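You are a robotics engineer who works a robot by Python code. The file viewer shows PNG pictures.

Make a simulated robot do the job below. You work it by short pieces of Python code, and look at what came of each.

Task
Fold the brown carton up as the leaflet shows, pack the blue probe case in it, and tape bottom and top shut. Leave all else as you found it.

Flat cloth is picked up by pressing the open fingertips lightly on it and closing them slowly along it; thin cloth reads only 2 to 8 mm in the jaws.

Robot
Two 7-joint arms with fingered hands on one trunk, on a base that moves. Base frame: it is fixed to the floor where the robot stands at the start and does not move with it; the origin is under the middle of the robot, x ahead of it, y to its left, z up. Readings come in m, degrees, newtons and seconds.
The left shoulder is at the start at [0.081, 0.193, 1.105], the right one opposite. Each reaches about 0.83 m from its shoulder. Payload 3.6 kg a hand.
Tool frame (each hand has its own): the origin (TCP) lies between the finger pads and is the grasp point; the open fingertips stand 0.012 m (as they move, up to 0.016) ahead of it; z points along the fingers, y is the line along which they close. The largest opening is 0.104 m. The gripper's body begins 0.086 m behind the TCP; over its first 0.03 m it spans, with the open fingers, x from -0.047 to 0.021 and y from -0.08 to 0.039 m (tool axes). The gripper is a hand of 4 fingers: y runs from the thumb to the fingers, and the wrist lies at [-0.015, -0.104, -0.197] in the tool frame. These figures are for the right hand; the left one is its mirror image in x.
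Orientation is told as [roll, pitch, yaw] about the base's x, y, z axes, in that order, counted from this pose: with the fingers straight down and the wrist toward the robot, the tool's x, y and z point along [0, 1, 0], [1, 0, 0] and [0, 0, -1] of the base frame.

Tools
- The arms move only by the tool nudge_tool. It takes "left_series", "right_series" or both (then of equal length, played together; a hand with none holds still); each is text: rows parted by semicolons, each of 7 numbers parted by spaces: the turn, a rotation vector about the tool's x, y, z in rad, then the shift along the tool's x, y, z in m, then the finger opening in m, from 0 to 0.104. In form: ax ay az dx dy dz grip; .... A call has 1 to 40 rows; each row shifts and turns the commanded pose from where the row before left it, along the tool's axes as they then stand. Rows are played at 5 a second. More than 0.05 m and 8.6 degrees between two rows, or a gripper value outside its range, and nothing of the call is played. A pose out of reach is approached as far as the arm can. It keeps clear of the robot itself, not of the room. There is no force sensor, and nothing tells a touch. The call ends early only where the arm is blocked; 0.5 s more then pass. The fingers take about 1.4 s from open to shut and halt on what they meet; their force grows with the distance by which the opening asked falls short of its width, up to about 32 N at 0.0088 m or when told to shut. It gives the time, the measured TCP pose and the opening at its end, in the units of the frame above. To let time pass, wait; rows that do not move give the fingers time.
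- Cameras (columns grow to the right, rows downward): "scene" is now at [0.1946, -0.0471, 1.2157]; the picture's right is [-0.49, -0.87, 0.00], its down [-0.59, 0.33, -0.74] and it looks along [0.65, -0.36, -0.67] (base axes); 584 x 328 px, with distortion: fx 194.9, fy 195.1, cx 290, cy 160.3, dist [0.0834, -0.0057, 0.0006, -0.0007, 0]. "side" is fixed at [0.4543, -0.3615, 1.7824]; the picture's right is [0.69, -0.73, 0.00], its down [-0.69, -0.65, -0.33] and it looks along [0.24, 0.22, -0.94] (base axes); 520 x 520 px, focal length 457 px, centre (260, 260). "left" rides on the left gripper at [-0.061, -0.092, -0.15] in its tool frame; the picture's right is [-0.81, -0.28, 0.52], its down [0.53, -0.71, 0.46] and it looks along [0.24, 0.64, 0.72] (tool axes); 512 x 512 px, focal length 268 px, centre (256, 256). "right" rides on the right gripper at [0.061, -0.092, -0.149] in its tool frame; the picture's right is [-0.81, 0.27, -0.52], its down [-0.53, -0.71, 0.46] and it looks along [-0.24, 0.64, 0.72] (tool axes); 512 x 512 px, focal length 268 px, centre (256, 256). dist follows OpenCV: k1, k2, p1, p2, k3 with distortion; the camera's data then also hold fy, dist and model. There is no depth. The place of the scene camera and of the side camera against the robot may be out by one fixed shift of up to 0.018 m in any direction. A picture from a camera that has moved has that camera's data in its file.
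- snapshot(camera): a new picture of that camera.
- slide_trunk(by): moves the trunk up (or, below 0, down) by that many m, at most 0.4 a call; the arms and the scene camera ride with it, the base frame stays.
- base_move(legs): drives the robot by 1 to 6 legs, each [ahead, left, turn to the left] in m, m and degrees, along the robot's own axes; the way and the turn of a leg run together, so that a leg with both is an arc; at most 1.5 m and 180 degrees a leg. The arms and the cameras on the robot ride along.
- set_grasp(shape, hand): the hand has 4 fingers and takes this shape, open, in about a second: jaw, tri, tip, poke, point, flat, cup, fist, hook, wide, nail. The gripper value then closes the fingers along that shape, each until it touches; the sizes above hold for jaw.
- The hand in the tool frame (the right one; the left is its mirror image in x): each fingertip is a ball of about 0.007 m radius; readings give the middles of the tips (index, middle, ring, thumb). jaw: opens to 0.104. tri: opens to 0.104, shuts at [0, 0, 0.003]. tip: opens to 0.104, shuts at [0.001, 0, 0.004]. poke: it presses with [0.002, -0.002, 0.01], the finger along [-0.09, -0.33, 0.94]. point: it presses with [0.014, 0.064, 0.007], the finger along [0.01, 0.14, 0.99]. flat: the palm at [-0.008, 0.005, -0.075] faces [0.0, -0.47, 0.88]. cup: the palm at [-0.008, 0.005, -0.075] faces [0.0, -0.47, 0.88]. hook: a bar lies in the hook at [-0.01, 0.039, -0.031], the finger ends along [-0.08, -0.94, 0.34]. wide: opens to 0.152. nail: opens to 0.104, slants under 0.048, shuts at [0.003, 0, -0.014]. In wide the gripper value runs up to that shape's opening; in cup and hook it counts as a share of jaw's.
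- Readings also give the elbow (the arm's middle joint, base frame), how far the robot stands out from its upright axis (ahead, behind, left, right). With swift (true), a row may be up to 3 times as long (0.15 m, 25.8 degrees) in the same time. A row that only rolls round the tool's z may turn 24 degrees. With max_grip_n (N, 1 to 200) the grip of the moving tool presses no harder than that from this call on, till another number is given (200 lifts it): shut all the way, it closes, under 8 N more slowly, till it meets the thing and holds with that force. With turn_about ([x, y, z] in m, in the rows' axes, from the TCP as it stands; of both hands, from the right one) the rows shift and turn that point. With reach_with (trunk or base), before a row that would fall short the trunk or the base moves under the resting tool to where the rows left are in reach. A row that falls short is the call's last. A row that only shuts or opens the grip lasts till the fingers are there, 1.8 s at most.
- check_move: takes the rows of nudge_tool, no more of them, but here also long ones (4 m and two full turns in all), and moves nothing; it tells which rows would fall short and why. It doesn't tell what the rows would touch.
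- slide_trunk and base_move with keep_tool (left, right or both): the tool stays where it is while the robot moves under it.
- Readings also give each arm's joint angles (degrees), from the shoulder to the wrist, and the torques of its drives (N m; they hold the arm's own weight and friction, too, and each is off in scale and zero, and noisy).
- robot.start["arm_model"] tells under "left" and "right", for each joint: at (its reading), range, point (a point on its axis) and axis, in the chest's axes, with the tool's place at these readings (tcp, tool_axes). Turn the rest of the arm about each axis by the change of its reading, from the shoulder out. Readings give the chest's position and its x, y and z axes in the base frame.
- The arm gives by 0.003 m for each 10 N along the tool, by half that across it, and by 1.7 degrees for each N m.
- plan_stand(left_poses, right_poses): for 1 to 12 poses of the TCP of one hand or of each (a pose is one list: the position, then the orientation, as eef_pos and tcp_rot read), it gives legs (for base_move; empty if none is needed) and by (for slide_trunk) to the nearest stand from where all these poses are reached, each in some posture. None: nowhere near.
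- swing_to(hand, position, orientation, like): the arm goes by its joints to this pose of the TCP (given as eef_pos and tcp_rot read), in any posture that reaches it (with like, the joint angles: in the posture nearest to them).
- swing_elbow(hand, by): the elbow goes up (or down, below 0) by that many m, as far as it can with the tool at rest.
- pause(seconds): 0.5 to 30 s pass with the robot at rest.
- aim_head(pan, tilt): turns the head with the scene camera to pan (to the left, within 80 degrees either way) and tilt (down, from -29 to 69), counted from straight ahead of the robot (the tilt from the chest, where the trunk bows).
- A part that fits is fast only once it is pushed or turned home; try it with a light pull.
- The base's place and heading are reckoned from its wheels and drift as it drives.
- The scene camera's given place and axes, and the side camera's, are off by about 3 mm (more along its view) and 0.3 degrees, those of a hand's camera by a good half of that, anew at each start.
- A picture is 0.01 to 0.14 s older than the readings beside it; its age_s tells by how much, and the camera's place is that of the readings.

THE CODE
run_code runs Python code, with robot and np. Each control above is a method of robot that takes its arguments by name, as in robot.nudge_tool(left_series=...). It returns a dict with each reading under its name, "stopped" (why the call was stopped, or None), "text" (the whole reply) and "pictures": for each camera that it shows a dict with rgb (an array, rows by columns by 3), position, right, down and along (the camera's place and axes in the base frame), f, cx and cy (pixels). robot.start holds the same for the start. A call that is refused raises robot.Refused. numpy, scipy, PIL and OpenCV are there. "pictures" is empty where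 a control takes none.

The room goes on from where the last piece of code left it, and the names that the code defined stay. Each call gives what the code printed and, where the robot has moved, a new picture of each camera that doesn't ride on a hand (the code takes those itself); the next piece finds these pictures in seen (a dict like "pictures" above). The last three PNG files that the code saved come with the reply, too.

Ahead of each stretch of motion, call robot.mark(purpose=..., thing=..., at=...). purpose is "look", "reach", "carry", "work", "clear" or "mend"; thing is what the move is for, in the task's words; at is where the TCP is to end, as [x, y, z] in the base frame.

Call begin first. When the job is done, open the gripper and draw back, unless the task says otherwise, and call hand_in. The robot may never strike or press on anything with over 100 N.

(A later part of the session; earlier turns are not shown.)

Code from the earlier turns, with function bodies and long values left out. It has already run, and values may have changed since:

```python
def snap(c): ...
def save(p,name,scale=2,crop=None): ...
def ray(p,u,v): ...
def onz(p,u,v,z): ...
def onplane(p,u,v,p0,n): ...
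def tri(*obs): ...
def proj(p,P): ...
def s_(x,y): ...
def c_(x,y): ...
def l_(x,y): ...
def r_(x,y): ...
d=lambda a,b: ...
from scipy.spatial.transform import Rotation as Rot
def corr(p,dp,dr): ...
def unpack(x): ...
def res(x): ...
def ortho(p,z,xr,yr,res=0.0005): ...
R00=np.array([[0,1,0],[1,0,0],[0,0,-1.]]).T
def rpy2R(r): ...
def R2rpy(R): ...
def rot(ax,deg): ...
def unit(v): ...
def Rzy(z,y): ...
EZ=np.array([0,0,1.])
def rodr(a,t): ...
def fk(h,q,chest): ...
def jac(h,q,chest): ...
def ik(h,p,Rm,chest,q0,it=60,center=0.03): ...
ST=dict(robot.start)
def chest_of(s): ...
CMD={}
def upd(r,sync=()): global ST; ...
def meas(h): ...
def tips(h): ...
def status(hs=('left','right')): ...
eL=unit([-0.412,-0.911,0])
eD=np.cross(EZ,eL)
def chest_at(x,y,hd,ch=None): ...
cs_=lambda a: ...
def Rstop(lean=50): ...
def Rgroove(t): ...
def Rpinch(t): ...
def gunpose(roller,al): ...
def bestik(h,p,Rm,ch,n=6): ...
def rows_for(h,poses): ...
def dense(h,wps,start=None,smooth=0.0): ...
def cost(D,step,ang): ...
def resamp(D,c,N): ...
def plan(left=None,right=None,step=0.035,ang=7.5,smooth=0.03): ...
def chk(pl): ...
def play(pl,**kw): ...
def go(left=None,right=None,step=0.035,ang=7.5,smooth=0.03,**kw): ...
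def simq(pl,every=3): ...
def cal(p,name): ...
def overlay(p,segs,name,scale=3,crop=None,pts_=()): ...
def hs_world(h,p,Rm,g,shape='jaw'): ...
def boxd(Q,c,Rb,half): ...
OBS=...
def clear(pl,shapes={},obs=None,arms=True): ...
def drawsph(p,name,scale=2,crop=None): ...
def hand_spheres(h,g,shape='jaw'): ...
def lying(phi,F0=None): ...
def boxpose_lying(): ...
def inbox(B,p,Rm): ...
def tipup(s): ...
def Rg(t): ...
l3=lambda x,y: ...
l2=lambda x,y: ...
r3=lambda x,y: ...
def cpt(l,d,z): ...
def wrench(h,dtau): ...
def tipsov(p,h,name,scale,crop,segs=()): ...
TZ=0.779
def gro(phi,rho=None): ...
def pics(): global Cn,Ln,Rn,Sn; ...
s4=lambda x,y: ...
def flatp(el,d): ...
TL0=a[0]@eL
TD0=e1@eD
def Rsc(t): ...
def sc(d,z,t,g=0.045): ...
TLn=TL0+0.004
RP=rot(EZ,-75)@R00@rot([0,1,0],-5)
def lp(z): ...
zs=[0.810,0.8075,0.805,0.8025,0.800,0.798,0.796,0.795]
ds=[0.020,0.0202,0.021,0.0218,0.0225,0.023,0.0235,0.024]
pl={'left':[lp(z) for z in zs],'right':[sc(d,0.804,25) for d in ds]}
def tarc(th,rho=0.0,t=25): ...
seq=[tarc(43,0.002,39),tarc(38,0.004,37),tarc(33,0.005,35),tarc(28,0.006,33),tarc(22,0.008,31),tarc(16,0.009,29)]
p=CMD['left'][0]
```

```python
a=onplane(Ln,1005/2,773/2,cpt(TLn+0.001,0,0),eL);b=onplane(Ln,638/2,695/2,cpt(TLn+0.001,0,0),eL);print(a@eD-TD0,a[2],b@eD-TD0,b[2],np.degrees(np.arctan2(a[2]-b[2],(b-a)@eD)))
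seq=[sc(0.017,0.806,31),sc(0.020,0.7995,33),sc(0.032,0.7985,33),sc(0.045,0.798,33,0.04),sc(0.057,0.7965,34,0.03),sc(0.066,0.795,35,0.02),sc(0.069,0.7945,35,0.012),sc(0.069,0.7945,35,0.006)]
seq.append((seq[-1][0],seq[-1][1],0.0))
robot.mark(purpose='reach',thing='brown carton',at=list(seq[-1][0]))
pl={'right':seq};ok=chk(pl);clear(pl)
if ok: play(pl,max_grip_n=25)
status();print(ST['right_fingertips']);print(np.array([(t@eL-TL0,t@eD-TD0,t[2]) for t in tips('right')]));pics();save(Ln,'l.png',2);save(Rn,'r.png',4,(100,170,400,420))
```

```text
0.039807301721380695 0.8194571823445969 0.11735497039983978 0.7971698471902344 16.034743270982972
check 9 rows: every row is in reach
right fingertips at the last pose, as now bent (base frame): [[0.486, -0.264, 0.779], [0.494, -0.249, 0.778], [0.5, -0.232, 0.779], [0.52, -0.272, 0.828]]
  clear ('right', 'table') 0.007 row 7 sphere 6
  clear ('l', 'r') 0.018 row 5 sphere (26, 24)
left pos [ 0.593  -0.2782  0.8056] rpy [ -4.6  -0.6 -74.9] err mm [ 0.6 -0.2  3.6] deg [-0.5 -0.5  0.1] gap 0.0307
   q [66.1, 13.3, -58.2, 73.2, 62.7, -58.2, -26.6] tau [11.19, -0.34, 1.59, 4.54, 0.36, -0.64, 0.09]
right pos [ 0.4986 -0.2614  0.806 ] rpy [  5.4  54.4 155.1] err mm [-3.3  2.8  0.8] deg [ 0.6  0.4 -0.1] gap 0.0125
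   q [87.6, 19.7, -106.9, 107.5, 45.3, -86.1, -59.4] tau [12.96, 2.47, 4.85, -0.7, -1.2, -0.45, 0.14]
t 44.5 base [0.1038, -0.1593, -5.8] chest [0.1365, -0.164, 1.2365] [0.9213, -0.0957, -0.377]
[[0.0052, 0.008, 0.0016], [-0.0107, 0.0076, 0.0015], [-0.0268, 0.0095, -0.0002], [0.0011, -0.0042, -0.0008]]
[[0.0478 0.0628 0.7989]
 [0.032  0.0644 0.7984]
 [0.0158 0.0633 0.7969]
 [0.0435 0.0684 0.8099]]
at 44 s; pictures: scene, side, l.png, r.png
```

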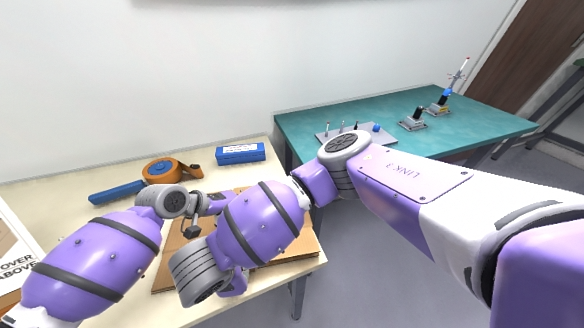

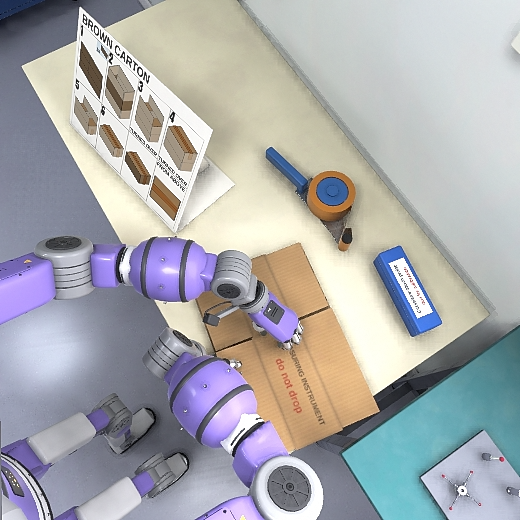

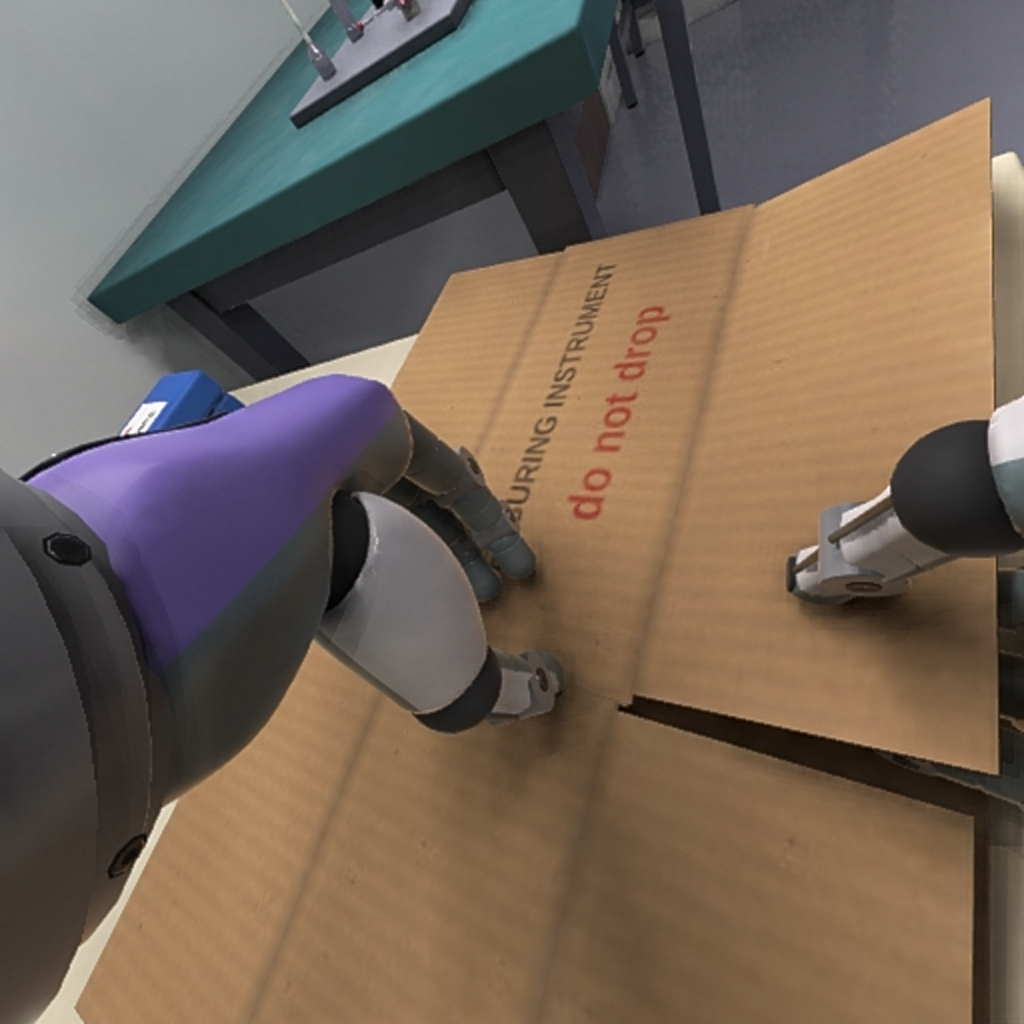

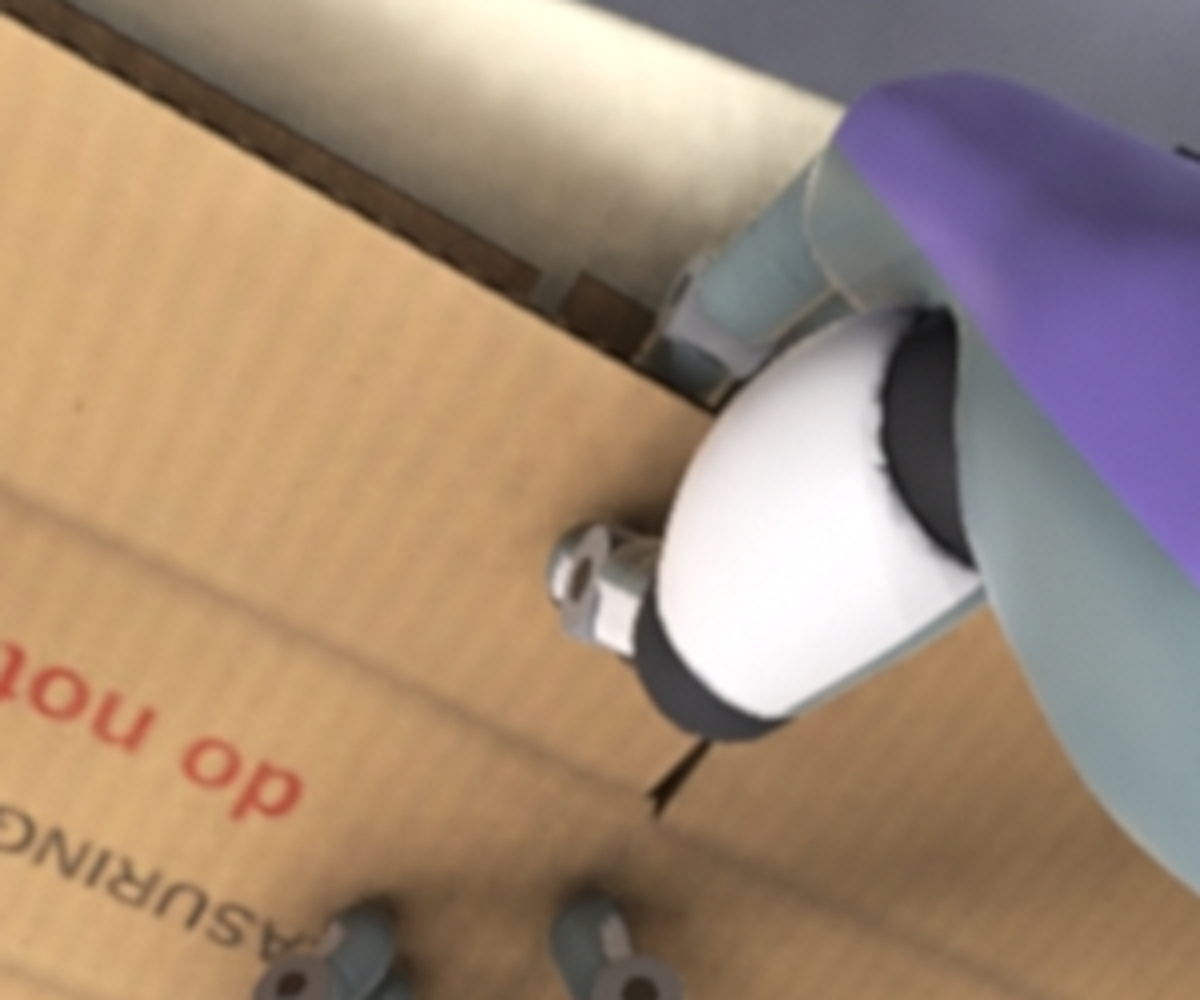

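```python
def sc2(l,d,z,t,g):
    p,Rm,g=sc(d,z,t,g);return p+l*eL,Rm,g
seq=[sc2(0,0.066,0.796,35,0.012),sc2(0,0.065,0.7965,35,0.018),sc2(0.015,0.065,0.7965,35,0.018),sc2(0.035,0.065,0.7965,35,0.018),sc2(0.055,0.065,0.7968,35,0.018),sc2(0.075,0.066,0.797,35,0.016),sc2(0.08,0.067,0.7965,35,0.007)]
seq.append((seq[-1][0],seq[-1][1],0.0))
robot.mark(purpose='reach',thing='brown carton',at=list(seq[-1][0]))
pl={'right':seq};ok=chk(pl)
if ok: play(pl,max_grip_n=28)
status();print(ST['right_fingertips']);print(np.array([(t@eL-TL0,t@eD-TD0,t[2]) for t in tips('right')]));pics();save(Ln,'l.png',2);save(Rn,'r.png',2)
```

```text
check 8 rows: every row is in reach
right fingertips at the last pose, as now bent (base frame): [[0.462, -0.339, 0.8], [0.47, -0.325, 0.799], [0.475, -0.31, 0.798], [0.468, -0.337, 0.811]]
left pos [ 0.592  -0.2786  0.8057] rpy [ -4.7  -0.5 -74.9] err mm [-0.4 -0.6  3.7] deg [-0.4 -0.4  0.1] gap 0.0304
   q [66.1, 13.3, -58.2, 73.4, 62.8, -58.3, -26.5] tau [11.44, 0.33, 1.8, 4.3, -0.06, -0.38, 0.0]
right pos [ 0.4675 -0.3366  0.8088] rpy [  6.   55.2 155.6] err mm [ 0.2 -0.2  1.2] deg [-0.1 -0.2 -0.1] gap 0.0077
   q [87.9, 33.6, -110.5, 119.5, 39.6, -84.9, -59.1] tau [11.44, 1.18, 5.03, 1.96, 0.16, -0.1, 0.16]
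t 46.9 base [0.1038, -0.1593, -5.8] chest [0.137, -0.1644, 1.2365] [0.9211, -0.0958, -0.3773]
[[0.0007, 0.0079, 0.0018], [-0.0107, 0.0076, 0.0015], [-0.0271, 0.0088, -0.0006], [-0.0005, -0.0049, 0.0004]]
[[0.1247 0.0662 0.8013]
 [0.1134 0.0671 0.8011]
 [0.0968 0.0661 0.8003]
 [0.1234 0.0725 0.8126]]
at 47 s; pictures: scene, side, l.png, r.png
```

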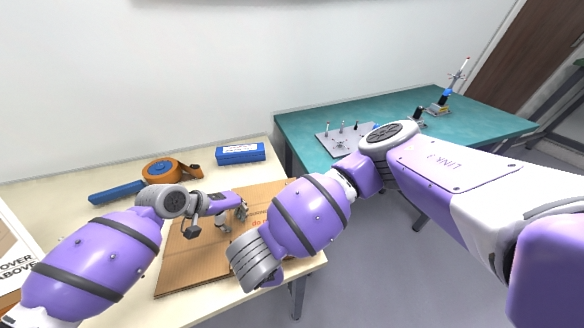

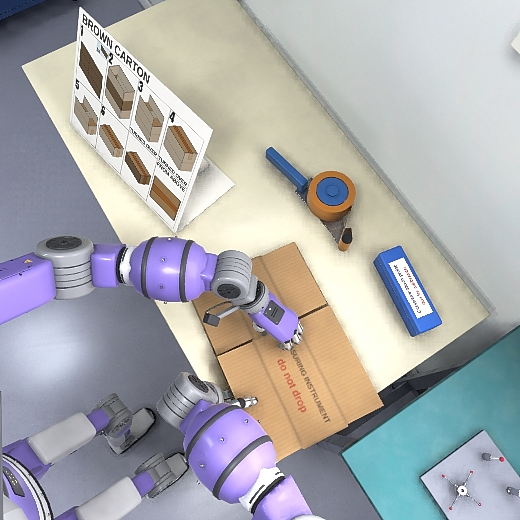

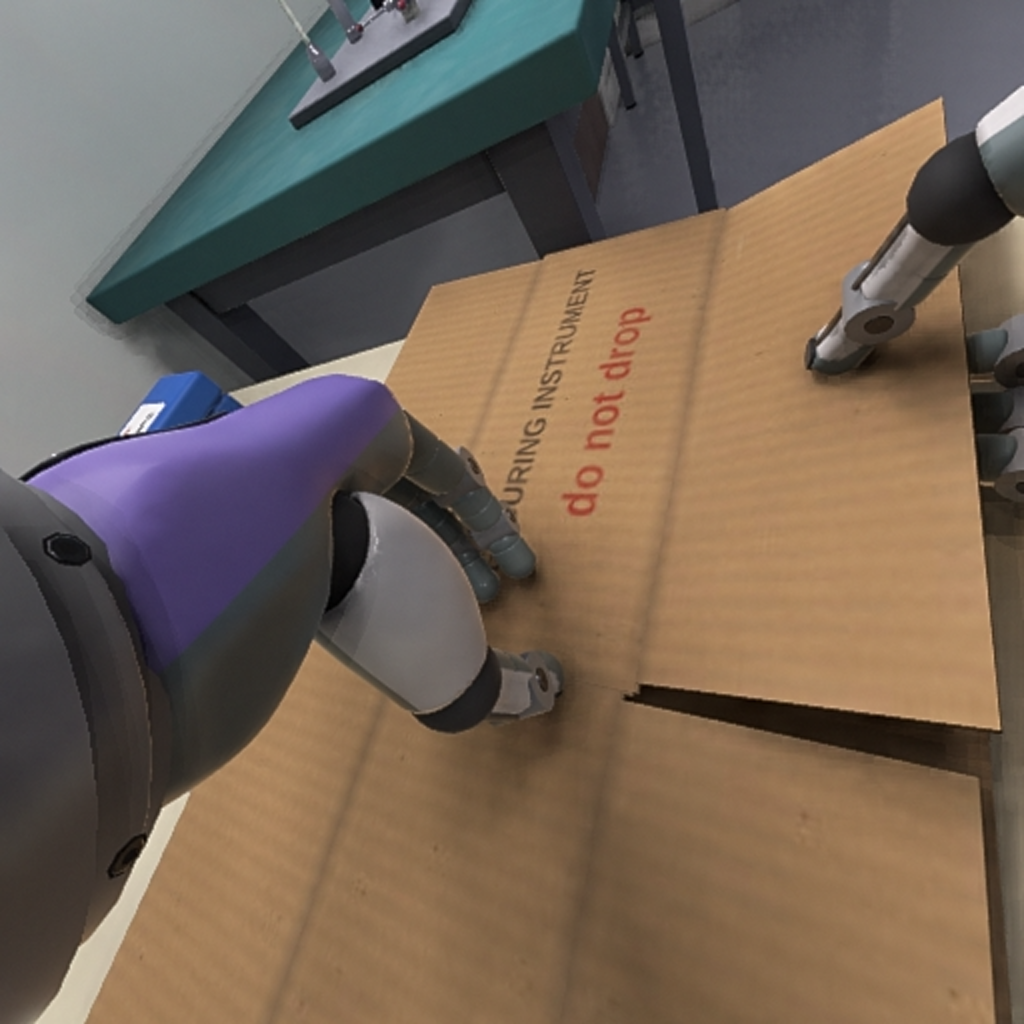

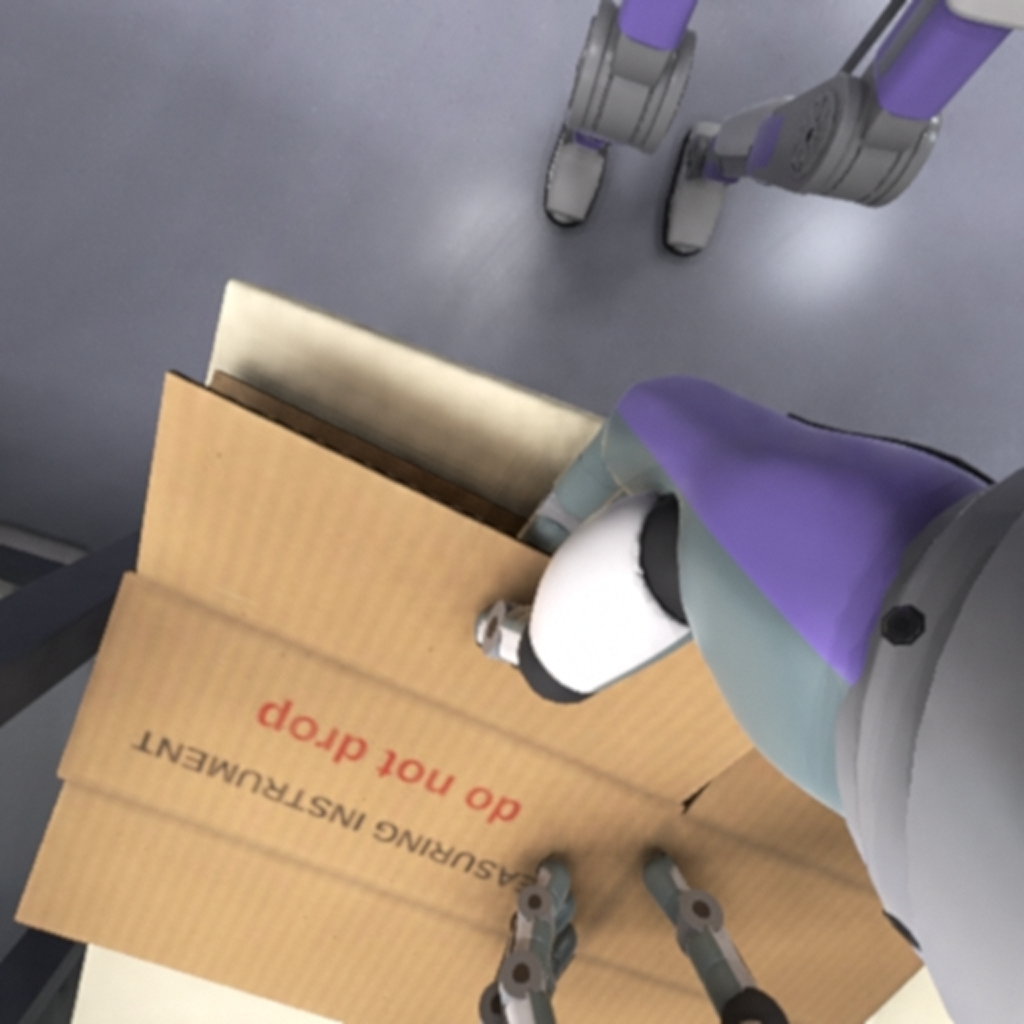

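```python
Q={}
for nm,o in dict(Rfar=[(Rn,58/2,776/2),(Ln,543/2,259/2)],C=[(Rn,16/2,919/2),(Ln,432/2,286/2)],Rnear=[(Rn,125/2,573/2),(Ln,725/2,209/2)],sni=[(Rn,683/2,803/2),(Ln,638/2,686/2)],Tr=[(Rn,169/2,372/2),(Ln,941/2,98/2)]).items():
    x,e=tri(*o);Q[nm]=x;print(nm,x,np.round(e,4))
aL=unit((Q['Rnear']-Q['sni'])*[1,1,0]);aD=np.cross(EZ,aL);print(aL,np.degrees(np.arctan2(aD[1],aD[0])),np.linalg.norm(Q['Rnear']-Q['sni']),np.linalg.norm(Q['Rfar']-Q['Rnear']),np.linalg.norm(Q['C']-Q['Rfar']),np.linalg.norm(Q['Tr']-Q['Rnear']))
# carton frame: origin right fold at T's hinge, axes aL,aD,n
Fc=(Q['Rnear'].copy(),np.stack([aL,aD,EZ],1))
pr,Rr=meas('right');print('pinch in carton',Fc[1].T@(pr-Fc[0]))
GR=(Fc[1].T@(pr-Fc[0]),Fc[1].T@Rr)
psi=-6;fx=rot(EZ,psi)@[1,0,0];fy=np.cross(EZ,fx)
BC=np.array([0.60,-0.26,TZ])
Rf=np.stack([-fx,-EZ,-fy],1)
Ff=(BC-0.205*fx+EZ*(0.187+0.004),Rf)
grid=np.array([[l,d,0] for l in np.linspace(-0.41,0,12) for d in np.linspace(-0.083,0.187,8)])
rv=Rot.from_matrix(Rf@Fc[1].T).as_rotvec();print(np.degrees(np.linalg.norm(rv)))
p0=Fc[0]+Fc[1]@GR[0];p1=Ff[0]+Rf@GR[0]
def tu(s):
    tilt=90*np.clip(s/0.85,0,1);yw=np.clip((s-0.15)/0.85,0,1)
    Rt_=rot(aL,-tilt)@Fc[1]
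    ang=np.degrees(np.arctan2(np.cross(aL,-fx)[2],aL@-fx))
    Rm=rot(EZ,ang*yw)@Rt_
    p=p0+(p1-p0)*np.array([s,np.clip(s*1.6,0,1),0])
    low=((grid-GR[0])@Rm.T)[:,2].min()
    p[2]=max(p0[2]+0.02*min(1,s*10),TZ+0.004+0.012*np.sin(np.pi*s)**0.5-low) if s>0 else p0[2]
    return p,Rm
sq=[]
for s in np.linspace(0,1,23)[1:]:
    p,Rm=tu(s);G=(grid-GR[0])@Rm.T+p
    sq.append((p,Rm@GR[1],0.0))
    if len(sq)%3==1:print(round(s,2),p,[round(float(boxd(G,*OBS[k]).min()),3) for k in('teal','case','leaflet')],round(G[:,0].max(),3),round(G[:,0].min(),3))
print(np.abs(Rm-Rf).max(),R2rpy(sq[-1][1]))
pll=plan(left=[(CMD['left'][0]+[0,0.02,0.07],None,0.03),(BC+0.17*fy+[0,0,0.33],rot(fx,-10)@rot(EZ,psi-90)@R00,0.03)])
chk(pll);chk({'right':sq});simq({'right':sq},4)
```

```text
Rfar [ 0.5713 -0.5118  0.7892] [0.0016 0.0016]
C [ 0.6492 -0.5371  0.7935] [0.0018 0.0018]
Rnear [ 0.4747 -0.4742  0.7908] [0.0012 0.0012]
sni [ 0.5585 -0.2516  0.7923] [0.0021 0.0021]
Tr [ 0.3996 -0.44    0.8146] [0.002 0.002]
[-0.3526 -0.9358 -0.    ] -20.646000359370177 0.23781603511646443 0.10367919041050368 0.08203763835655595 0.08589592222494484
pinch in carton [-0.1262 -0.0552  0.018 ]
111.93638354813694
0.05 [ 0.4699 -0.3317  0.8258] [0.02, 0.128, 0.133] 0.794 0.398
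0.18 [ 0.477  -0.3171  0.8887] [0.028, 0.145, 0.129] 0.794 0.397
0.32 [ 0.4841 -0.3025  0.9433] [0.017, 0.144, 0.129] 0.805 0.384
0.45 [ 0.4913 -0.2879  0.9873] [0.04, 0.142, 0.134] 0.801 0.376
0.59 [ 0.4984 -0.2733  1.018 ] [0.125, 0.143, 0.156] 0.792 0.375
0.73 [ 0.5055 -0.2696  1.0335] [0.204, 0.143, 0.205] 0.787 0.378
0.86 [ 0.5126 -0.2696  1.033 ] [0.267, 0.135, 0.268] 0.793 0.385
1.0 [ 0.5198 -0.2696  1.0252] [0.268, 0.088, 0.316] 0.804 0.396
2.220446049250313e-16 [ 10.5685 -34.7146  81.3946]
check 11 rows: every row is in reach
left fingertips at the last pose, as now bent (base frame): [[0.609, -0.111, 1.109], [0.626, -0.112, 1.109], [0.643, -0.114, 1.113], [0.62, -0.068, 1.102]]
check 22 rows: every row is in reach
right fingertips at the last pose, as now bent (base frame): [[0.519, -0.262, 1.028], [0.531, -0.262, 1.026], [0.547, -0.263, 1.026], [0.519, -0.273, 1.023]]
right 0 [ 0.47  -0.332  0.826] e 0.000 m 24 [  89.   35. -105.  120.   47.  -86.  -64.] el [ 0.36 -0.54  1.11] wr [ 0.41 -0.26  1.03]
right 4 [ 0.479 -0.312  0.908] e 0.000 m 28 [101.  34. -96. 113.  84. -87. -72.] el [ 0.39 -0.54  1.17] wr [ 0.49 -0.27  1.13]
right 8 [ 0.489 -0.293  0.974] e 0.000 m 26 [105.  34. -89.  99. 110. -89. -73.] el [ 0.39 -0.54  1.2 ] wr [ 0.56 -0.31  1.18]
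right 12 [ 0.498 -0.273  1.018] e 0.000 m 26 [ 99.  37. -76.  90. 124. -89. -68.] el [ 0.38 -0.55  1.17] wr [ 0.6  -0.36  1.2 ]
right 16 [ 0.508 -0.27   1.035] e 0.000 m 31 [ 81.  41. -56.  89. 129. -84. -64.] el [ 0.34 -0.57  1.11] wr [ 0.59 -0.43  1.16]
right 20 [ 0.517 -0.27   1.03 ] e 0.000 m 39 [ 62.  41. -35.  97. 121. -76. -57.] el [ 0.29 -0.57  1.06] wr [ 0.55 -0.47  1.13]
right 21 [ 0.52  -0.27   1.025] e 0.000 m 42 [ 59.  41. -32.  99. 118. -73. -54.] el [ 0.28 -0.57  1.05] wr [ 0.54 -0.47  1.12]
at 47 s; pictures: scene, side
```

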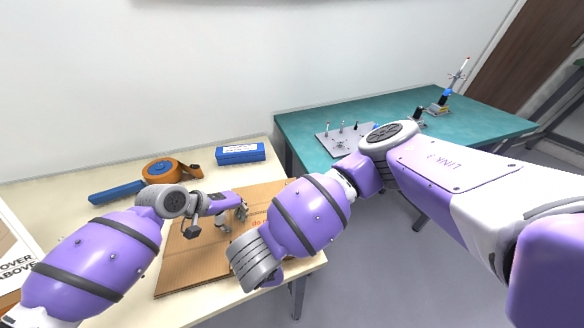

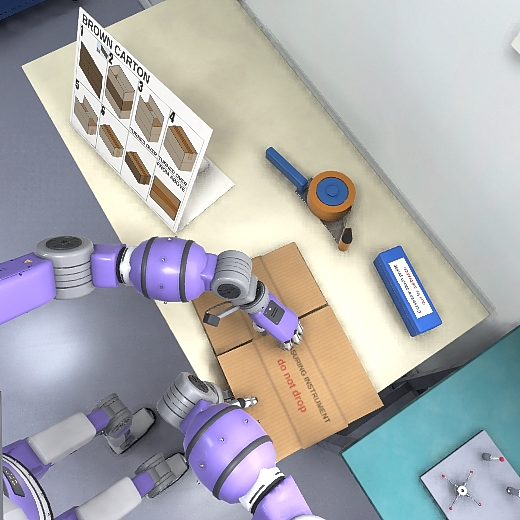

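```python
pll=plan(left=[(CMD['left'][0]+[0,0.02,0.07],None,0.03),(BC+0.17*fy+[0,0,0.35],rot(fx,-10)@rot(EZ,psi-90)@R00,0.03)],step=0.045)
robot.mark(purpose='clear',thing='brown carton',at=list(pll['left'][-1][0]))
if chk(pll): play(pll)
BR=meas('right')[0]-CMD['right'][0]
sq=[]
for s in np.linspace(0,1,27)[1:]:
    p,Rm=tu(s);p[1]=p0[1]+(p1[1]-p0[1])*min(1,s*3.2);p[2]+=0.008*s
    sq.append((p-BR,Rm@GR[1],0.0))
robot.mark(purpose='carry',thing='brown carton',at=list(sq[-1][0]))
print(np.linalg.norm(sq[0][0]-CMD['right'][0]))
play({'right':sq[:9]});status();pics();save(Ln,'l.png',2);save(Rn,'r.png',2)
```

```text
check 9 rows: every row is in reach
left fingertips at the last pose, as now bent (base frame): [[0.609, -0.111, 1.129], [0.626, -0.112, 1.129], [0.643, -0.114, 1.133], [0.62, -0.068, 1.122]]
0.017341448083427757
left pos [ 0.6167 -0.0934  1.1274] rpy [  0.1 -10.1 -95.8] err mm [-1.1 -2.5 -1.6] deg [-0.1 -0.1  0.2] gap 0.0311
   q [89.0, 37.2, -36.5, 86.6, 102.9, -94.0, -43.8] tau [15.57, 2.01, 4.35, 3.93, 0.74, 0.38, -0.04]
right pos [ 0.4866 -0.2686  0.957 ] rpy [  8.5  18.6 140. ] err mm [1.1 0.9 0.8] deg [-0.1  0.1  0.3] gap 0.0066
   q [100.0, 28.8, -84.5, 102.1, 99.2, -93.0, -68.5] tau [17.13, -0.2, 9.23, 0.68, 0.48, -0.09, 0.03]
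t 51.4 base [0.1039, -0.1593, -5.8] chest [0.1376, -0.1654, 1.2359] [0.9201, -0.0955, -0.38]
at 51 s; pictures: scene, side, l.png, r.png
```

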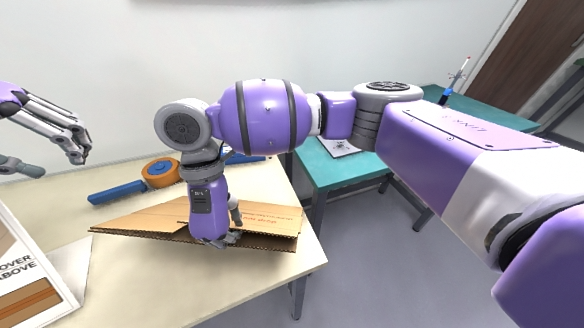

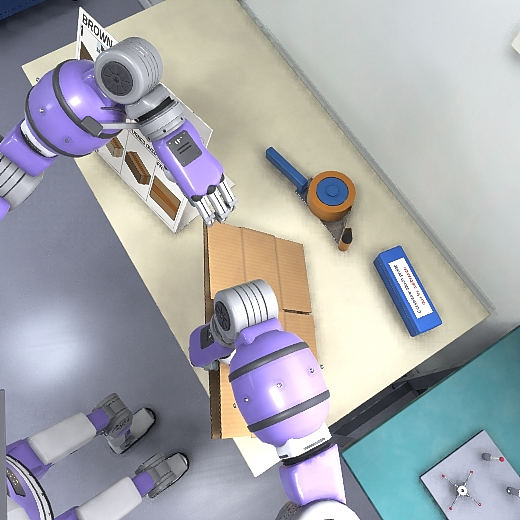

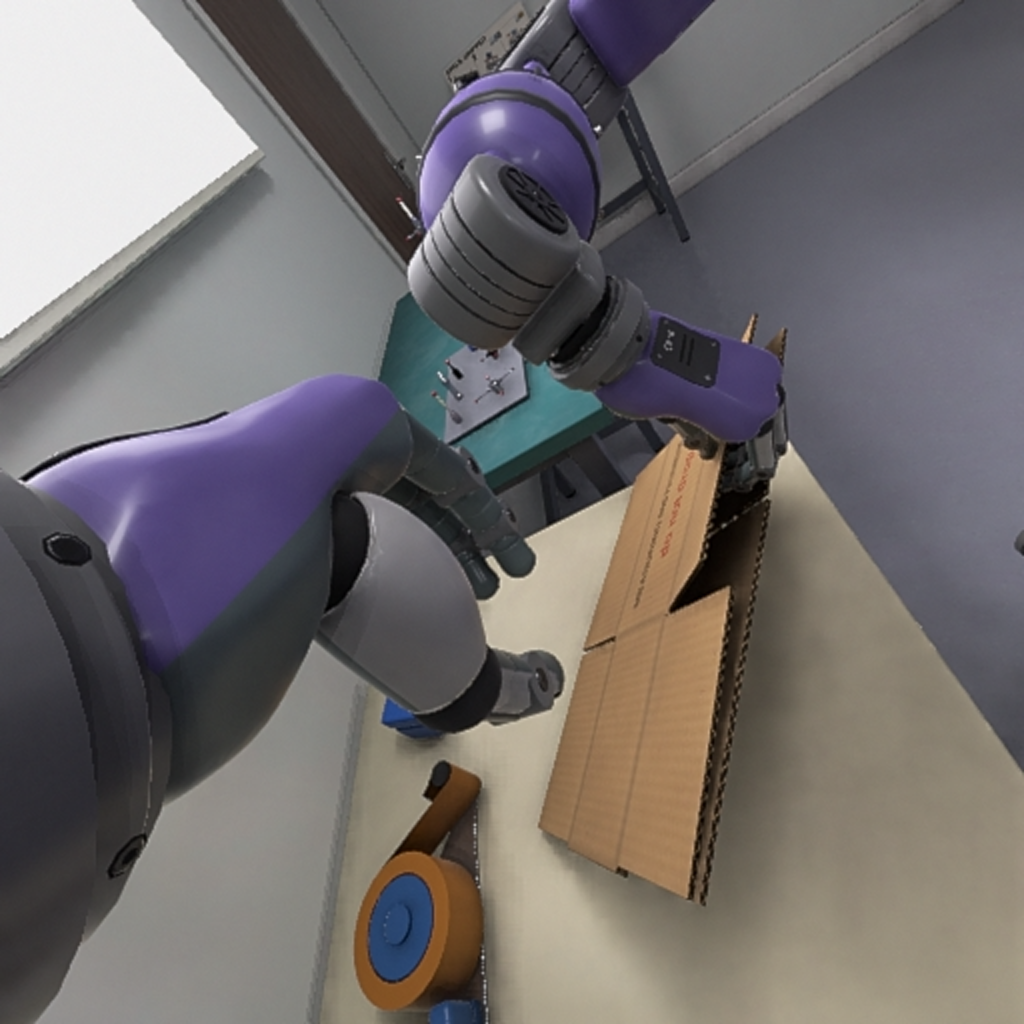

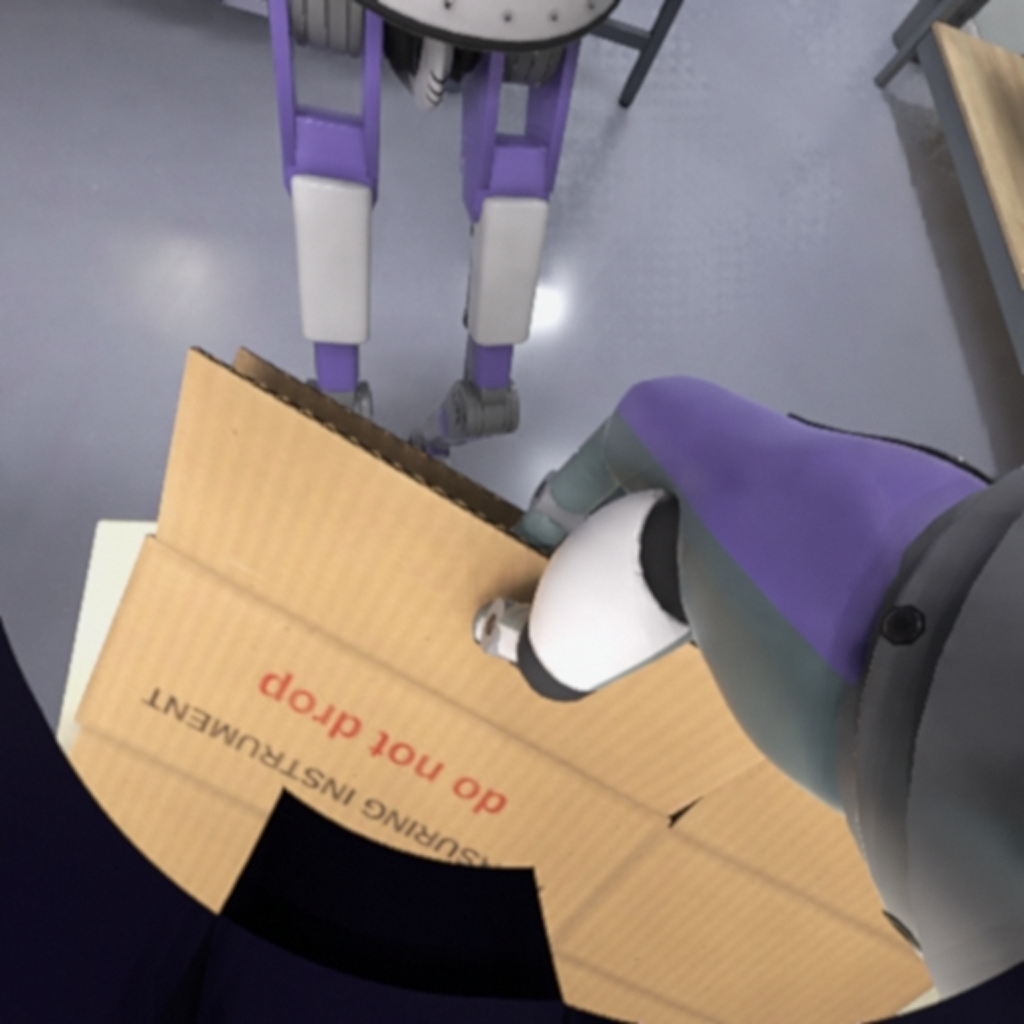

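```python
play({'right':[(p+0.004*EZ*min(1,(i+1)/4),Rm,g) for i,(p,Rm,g) in enumerate(sq[9:])]});status();pics();save(Ln,'l.png',2);save(Rn,'r.png',2);save(Sn,'s.png',4,(150,180,400,460))
```

```text
left pos [ 0.6166 -0.0932  1.1274] rpy [  0.1 -10.1 -95.8] err mm [-1.2 -2.3 -1.6] deg [-0.1 -0.1  0.2] gap 0.0311
   q [89.0, 37.2, -36.5, 86.7, 102.9, -94.0, -43.7] tau [15.41, 1.63, 4.28, 3.53, 0.61, 0.39, 0.1]
right pos [ 0.5199 -0.2696  1.038 ] rpy [ 10.5 -34.8  81.5] err mm [ 0.2 -0.1  0.6] deg [ 0.1 -0.1  0.1] gap 0.0014
   q [79.2, 53.9, -62.1, 100.1, 138.5, -58.4, -65.5] tau [14.17, 5.08, 9.5, 1.46, 1.2, 0.35, 0.19]
t 55.2 base [0.1039, -0.1593, -5.8] chest [0.1377, -0.1652, 1.2356] [0.9198, -0.0955, -0.3805]
at 55 s; pictures: scene, side, l.png, r.png, s.png
```

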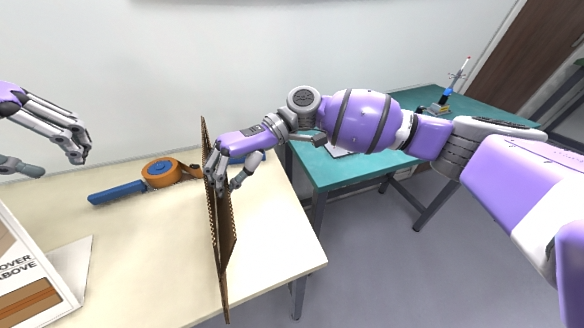

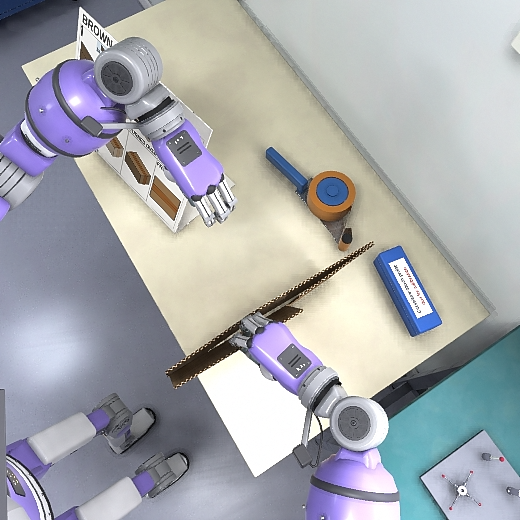

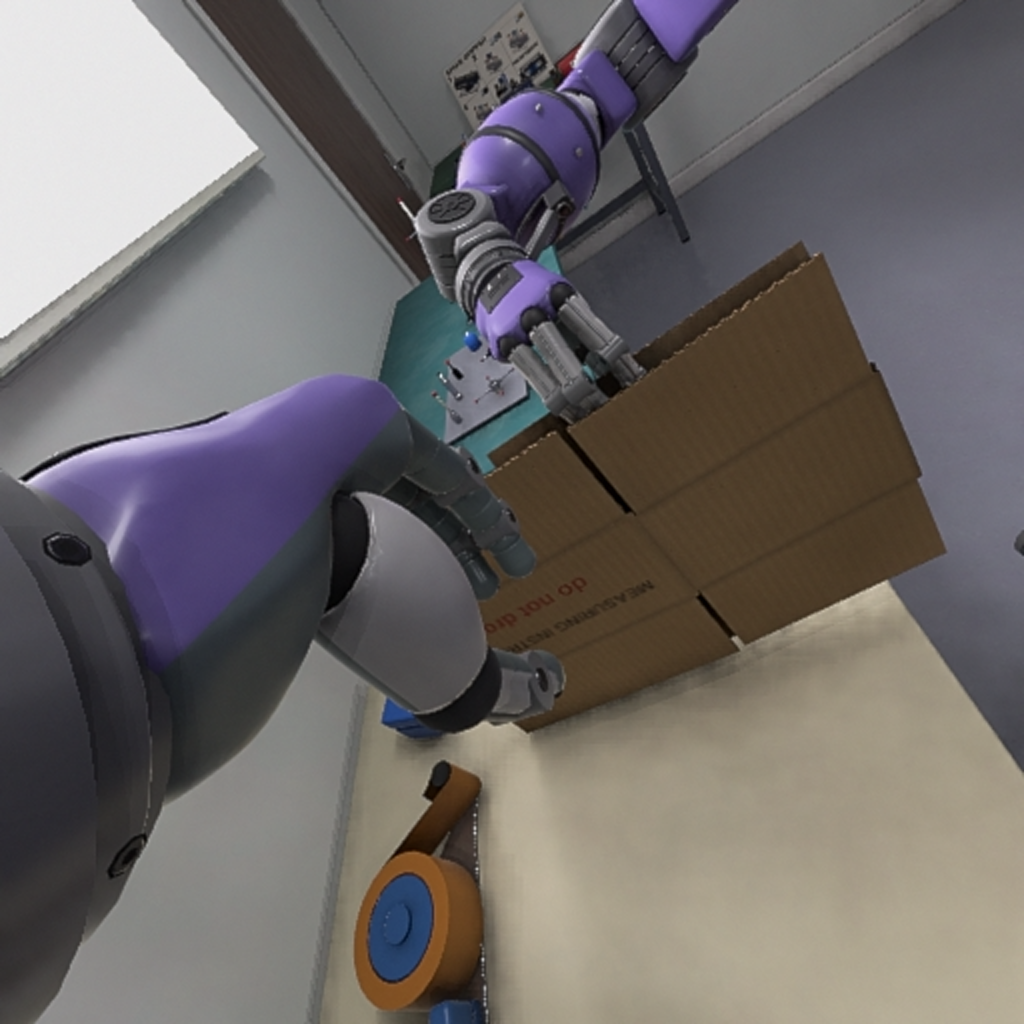

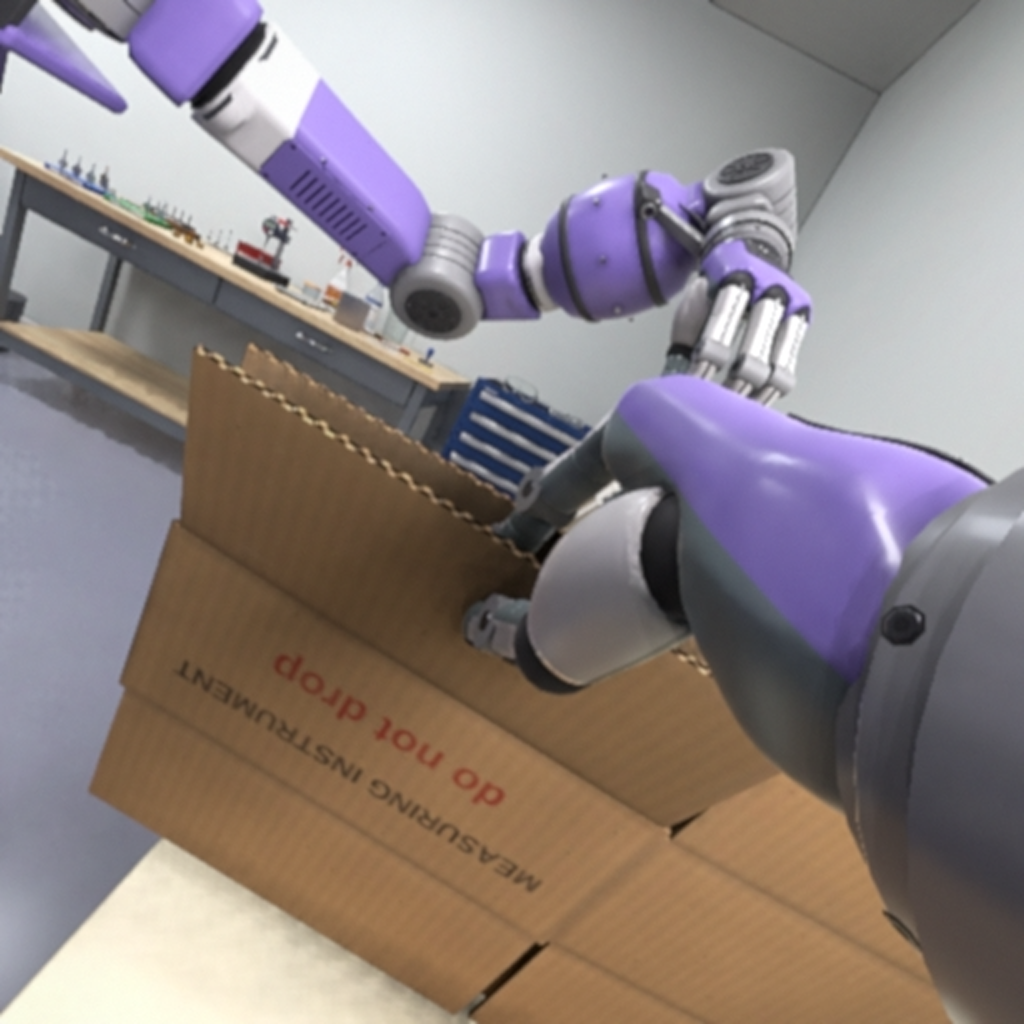

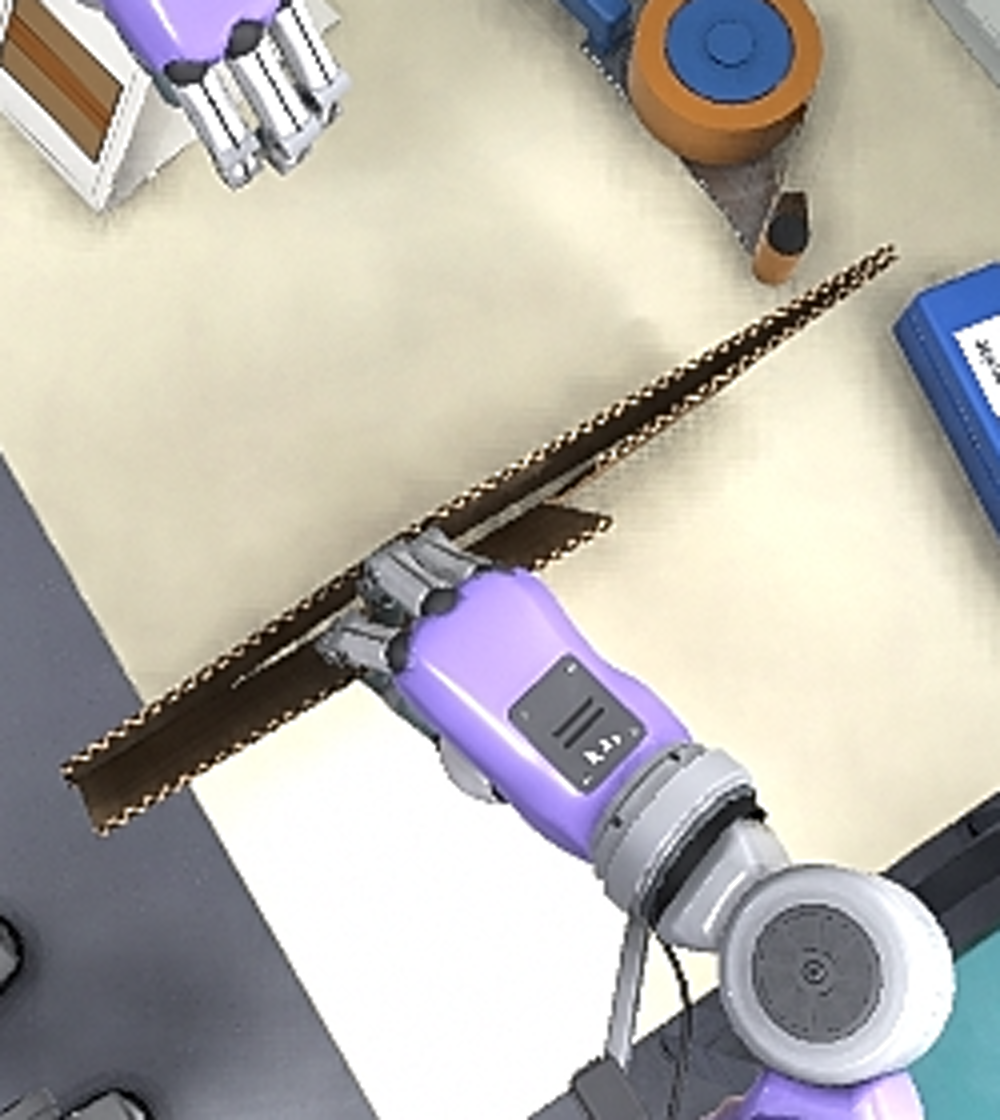

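```python
s5=lambda x,y:(Sn,150+x/4,180+y/4)
Q={}
def loc(x): return np.array([(x-BC)@fx,(x-BC)@fy,x[2]])
for nm,o in dict(sh_top=[(Ln,821/2,253/2),s5(68,771),(Rn,249/2,343/2)],T_near=[(Ln,801/2,241/2),s5(100,833),(Rn,197/2,346/2)],T_far=[(Ln,489/2,455/2),s5(610,522)],low_near=[(Ln,944/2,551/2),(Rn,89/2,790/2)],far_top=[s5(893,250),(Cn,202.5,117)],foldtop=[(Ln,875/2,363/2),(Rn,174/2,519/2)],foldbot=[(Ln,921/2,476/2),(Rn,120/2,684/2)]).items():
    x,e=tri(*o);Q[nm]=x;print(nm,loc(x),np.round(e,4))
n=unit(np.cross(Q['far_top']-Q['sh_top'],Q['low_near']-Q['sh_top']));print(n@fx,n@fy,n[2])
for nm,uv in dict(Bm_near=(557,431),slot_in=(634,513),low_far=(527,732),slot_low=(738,651),slot_lowin=(698,593)).items():
    print(nm,loc(onplane(Ln,uv[0]/2,uv[1]/2,Q['sh_top']+0.002*fy,n)))
print([loc(t) for t in tips('right')])
```

```text
sh_top [-0.1955  0.0159  1.0764] [0.0013 0.0028 0.0017]
T_near [-0.1996 -0.0092  1.0736] [0.0011 0.002  0.0011]
T_far [ 0.0283 -0.045   1.0534] [0.0008 0.0008]
low_near [-0.2132  0.0536  0.8123] [0.0008 0.0008]
far_top [ 0.2039 -0.0349  1.0441] [0.0015 0.0015]
foldtop [-0.2062  0.0266  0.9963] [0.0001 0.0001]
foldbot [-0.2118  0.0424  0.8956] [0.0001 0.0001]
0.1355970330480756 0.982044188271865 0.13115889946935638
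Bm_near [-0.028  -0.0036  1.0645]
slot_in [-0.0376  0.0094  0.977 ]
low_far [0.1882 0.0049 0.777 ]
slot_low [-0.0414  0.0356  0.785 ]
slot_lowin [-0.042   0.0237  0.8744]
[array([-0.0881, -0.0104,  1.0409]), array([-0.0647, -0.0121,  1.0369]), array([-0.0511, -0.0138,  1.0369]), array([-0.0824, -0.0212,  1.034 ])]
at 55 s; pictures: none, as the robot has not moved
```

```python
def unloc(v): return BC*[1,1,0]+v[0]*fx+v[1]*fy+v[2]*EZ
Bn=unloc([-0.028,-0.0036,1.0645]);Bf=Q['far_top']+0.002*fy
cL=unit(Bn-Bf);cD=unit(Q['low_near']-Q['sh_top']);cD=unit(cD-(cD@cL)*cL);cN=np.cross(cL,cD);print(cL,cD,cN)
def RLp(lean): c,s=cs_(lean);return Rzy(c*cD+s*cN,cN)@rot([0,1,0],-4)
def lins(dep,off,lean,g):
    Rm=RLp(lean);ball=Bn-0.029*cL+dep*cD+off*cN
    return ball-Rm@np.array([0.011,g/2+0.0065,0.004]),Rm,g
BL=meas('left')[0]-CMD['left'][0]
tg=lins(-0.022,0.016,10,0.035)
robot.mark(purpose='reach',thing='brown carton',at=list(tg[0]))
pl=plan(left=[(tg[0]+[0.012,0.03,0.035],tg[1],0.035),tg],step=0.025);ok=chk(pl);clear(pl)
if ok: play(pl)
status();pics()
tipsov(Ln,'left','l.png',4,(150,150,420,420),[(Bn,Bf)]);tipsov(Sn,'left','s.png',8,(215,260,335,370),[(Bn,Bf)]);tipsov(Cn,'left','c.png',8,(150,90,290,230),[(Bn,Bf)])
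```

```text
[-0.9699  0.2276  0.0868] [-0.0537  0.1478 -0.9876] [-0.2376 -0.9625 -0.1312]
check 8 rows: every row is in reach
left fingertips at the last pose, as now bent (base frame): [[0.581, -0.279, 1.084], [0.598, -0.283, 1.082], [0.615, -0.286, 1.083], [0.597, -0.236, 1.083]]
  clear ('l', 'r') 0.003 row 7 sphere (2, 19)
left pos [ 0.5922 -0.2599  1.0858] rpy [  -8.9   -2.4 -103.1] err mm [-0.6  0.1 -0.5] deg [ 0.  -0.1 -0.1] gap 0.0347
   q [96.0, 11.8, -51.0, 71.1, 95.2, -93.3, -38.4] tau [16.46, -0.55, 4.44, 4.38, 0.78, 0.31, 0.06]
right pos [ 0.5198 -0.2694  1.0379] rpy [ 10.6 -34.7  81.5] err mm [0.1 0.1 0.5] deg [-0.   0.   0.1] gap 0.0024
   q [79.1, 53.8, -62.2, 99.9, 138.5, -58.5, -65.6] tau [14.4, 4.91, 9.75, 1.7, 1.29, 0.31, 0.14]
t 57.4 base [0.1039, -0.1593, -5.8] chest [0.1377, -0.164, 1.2363] [0.9205, -0.0956, -0.3788]
at 57 s; pictures: scene, side, l.png, s.png, c.png
```

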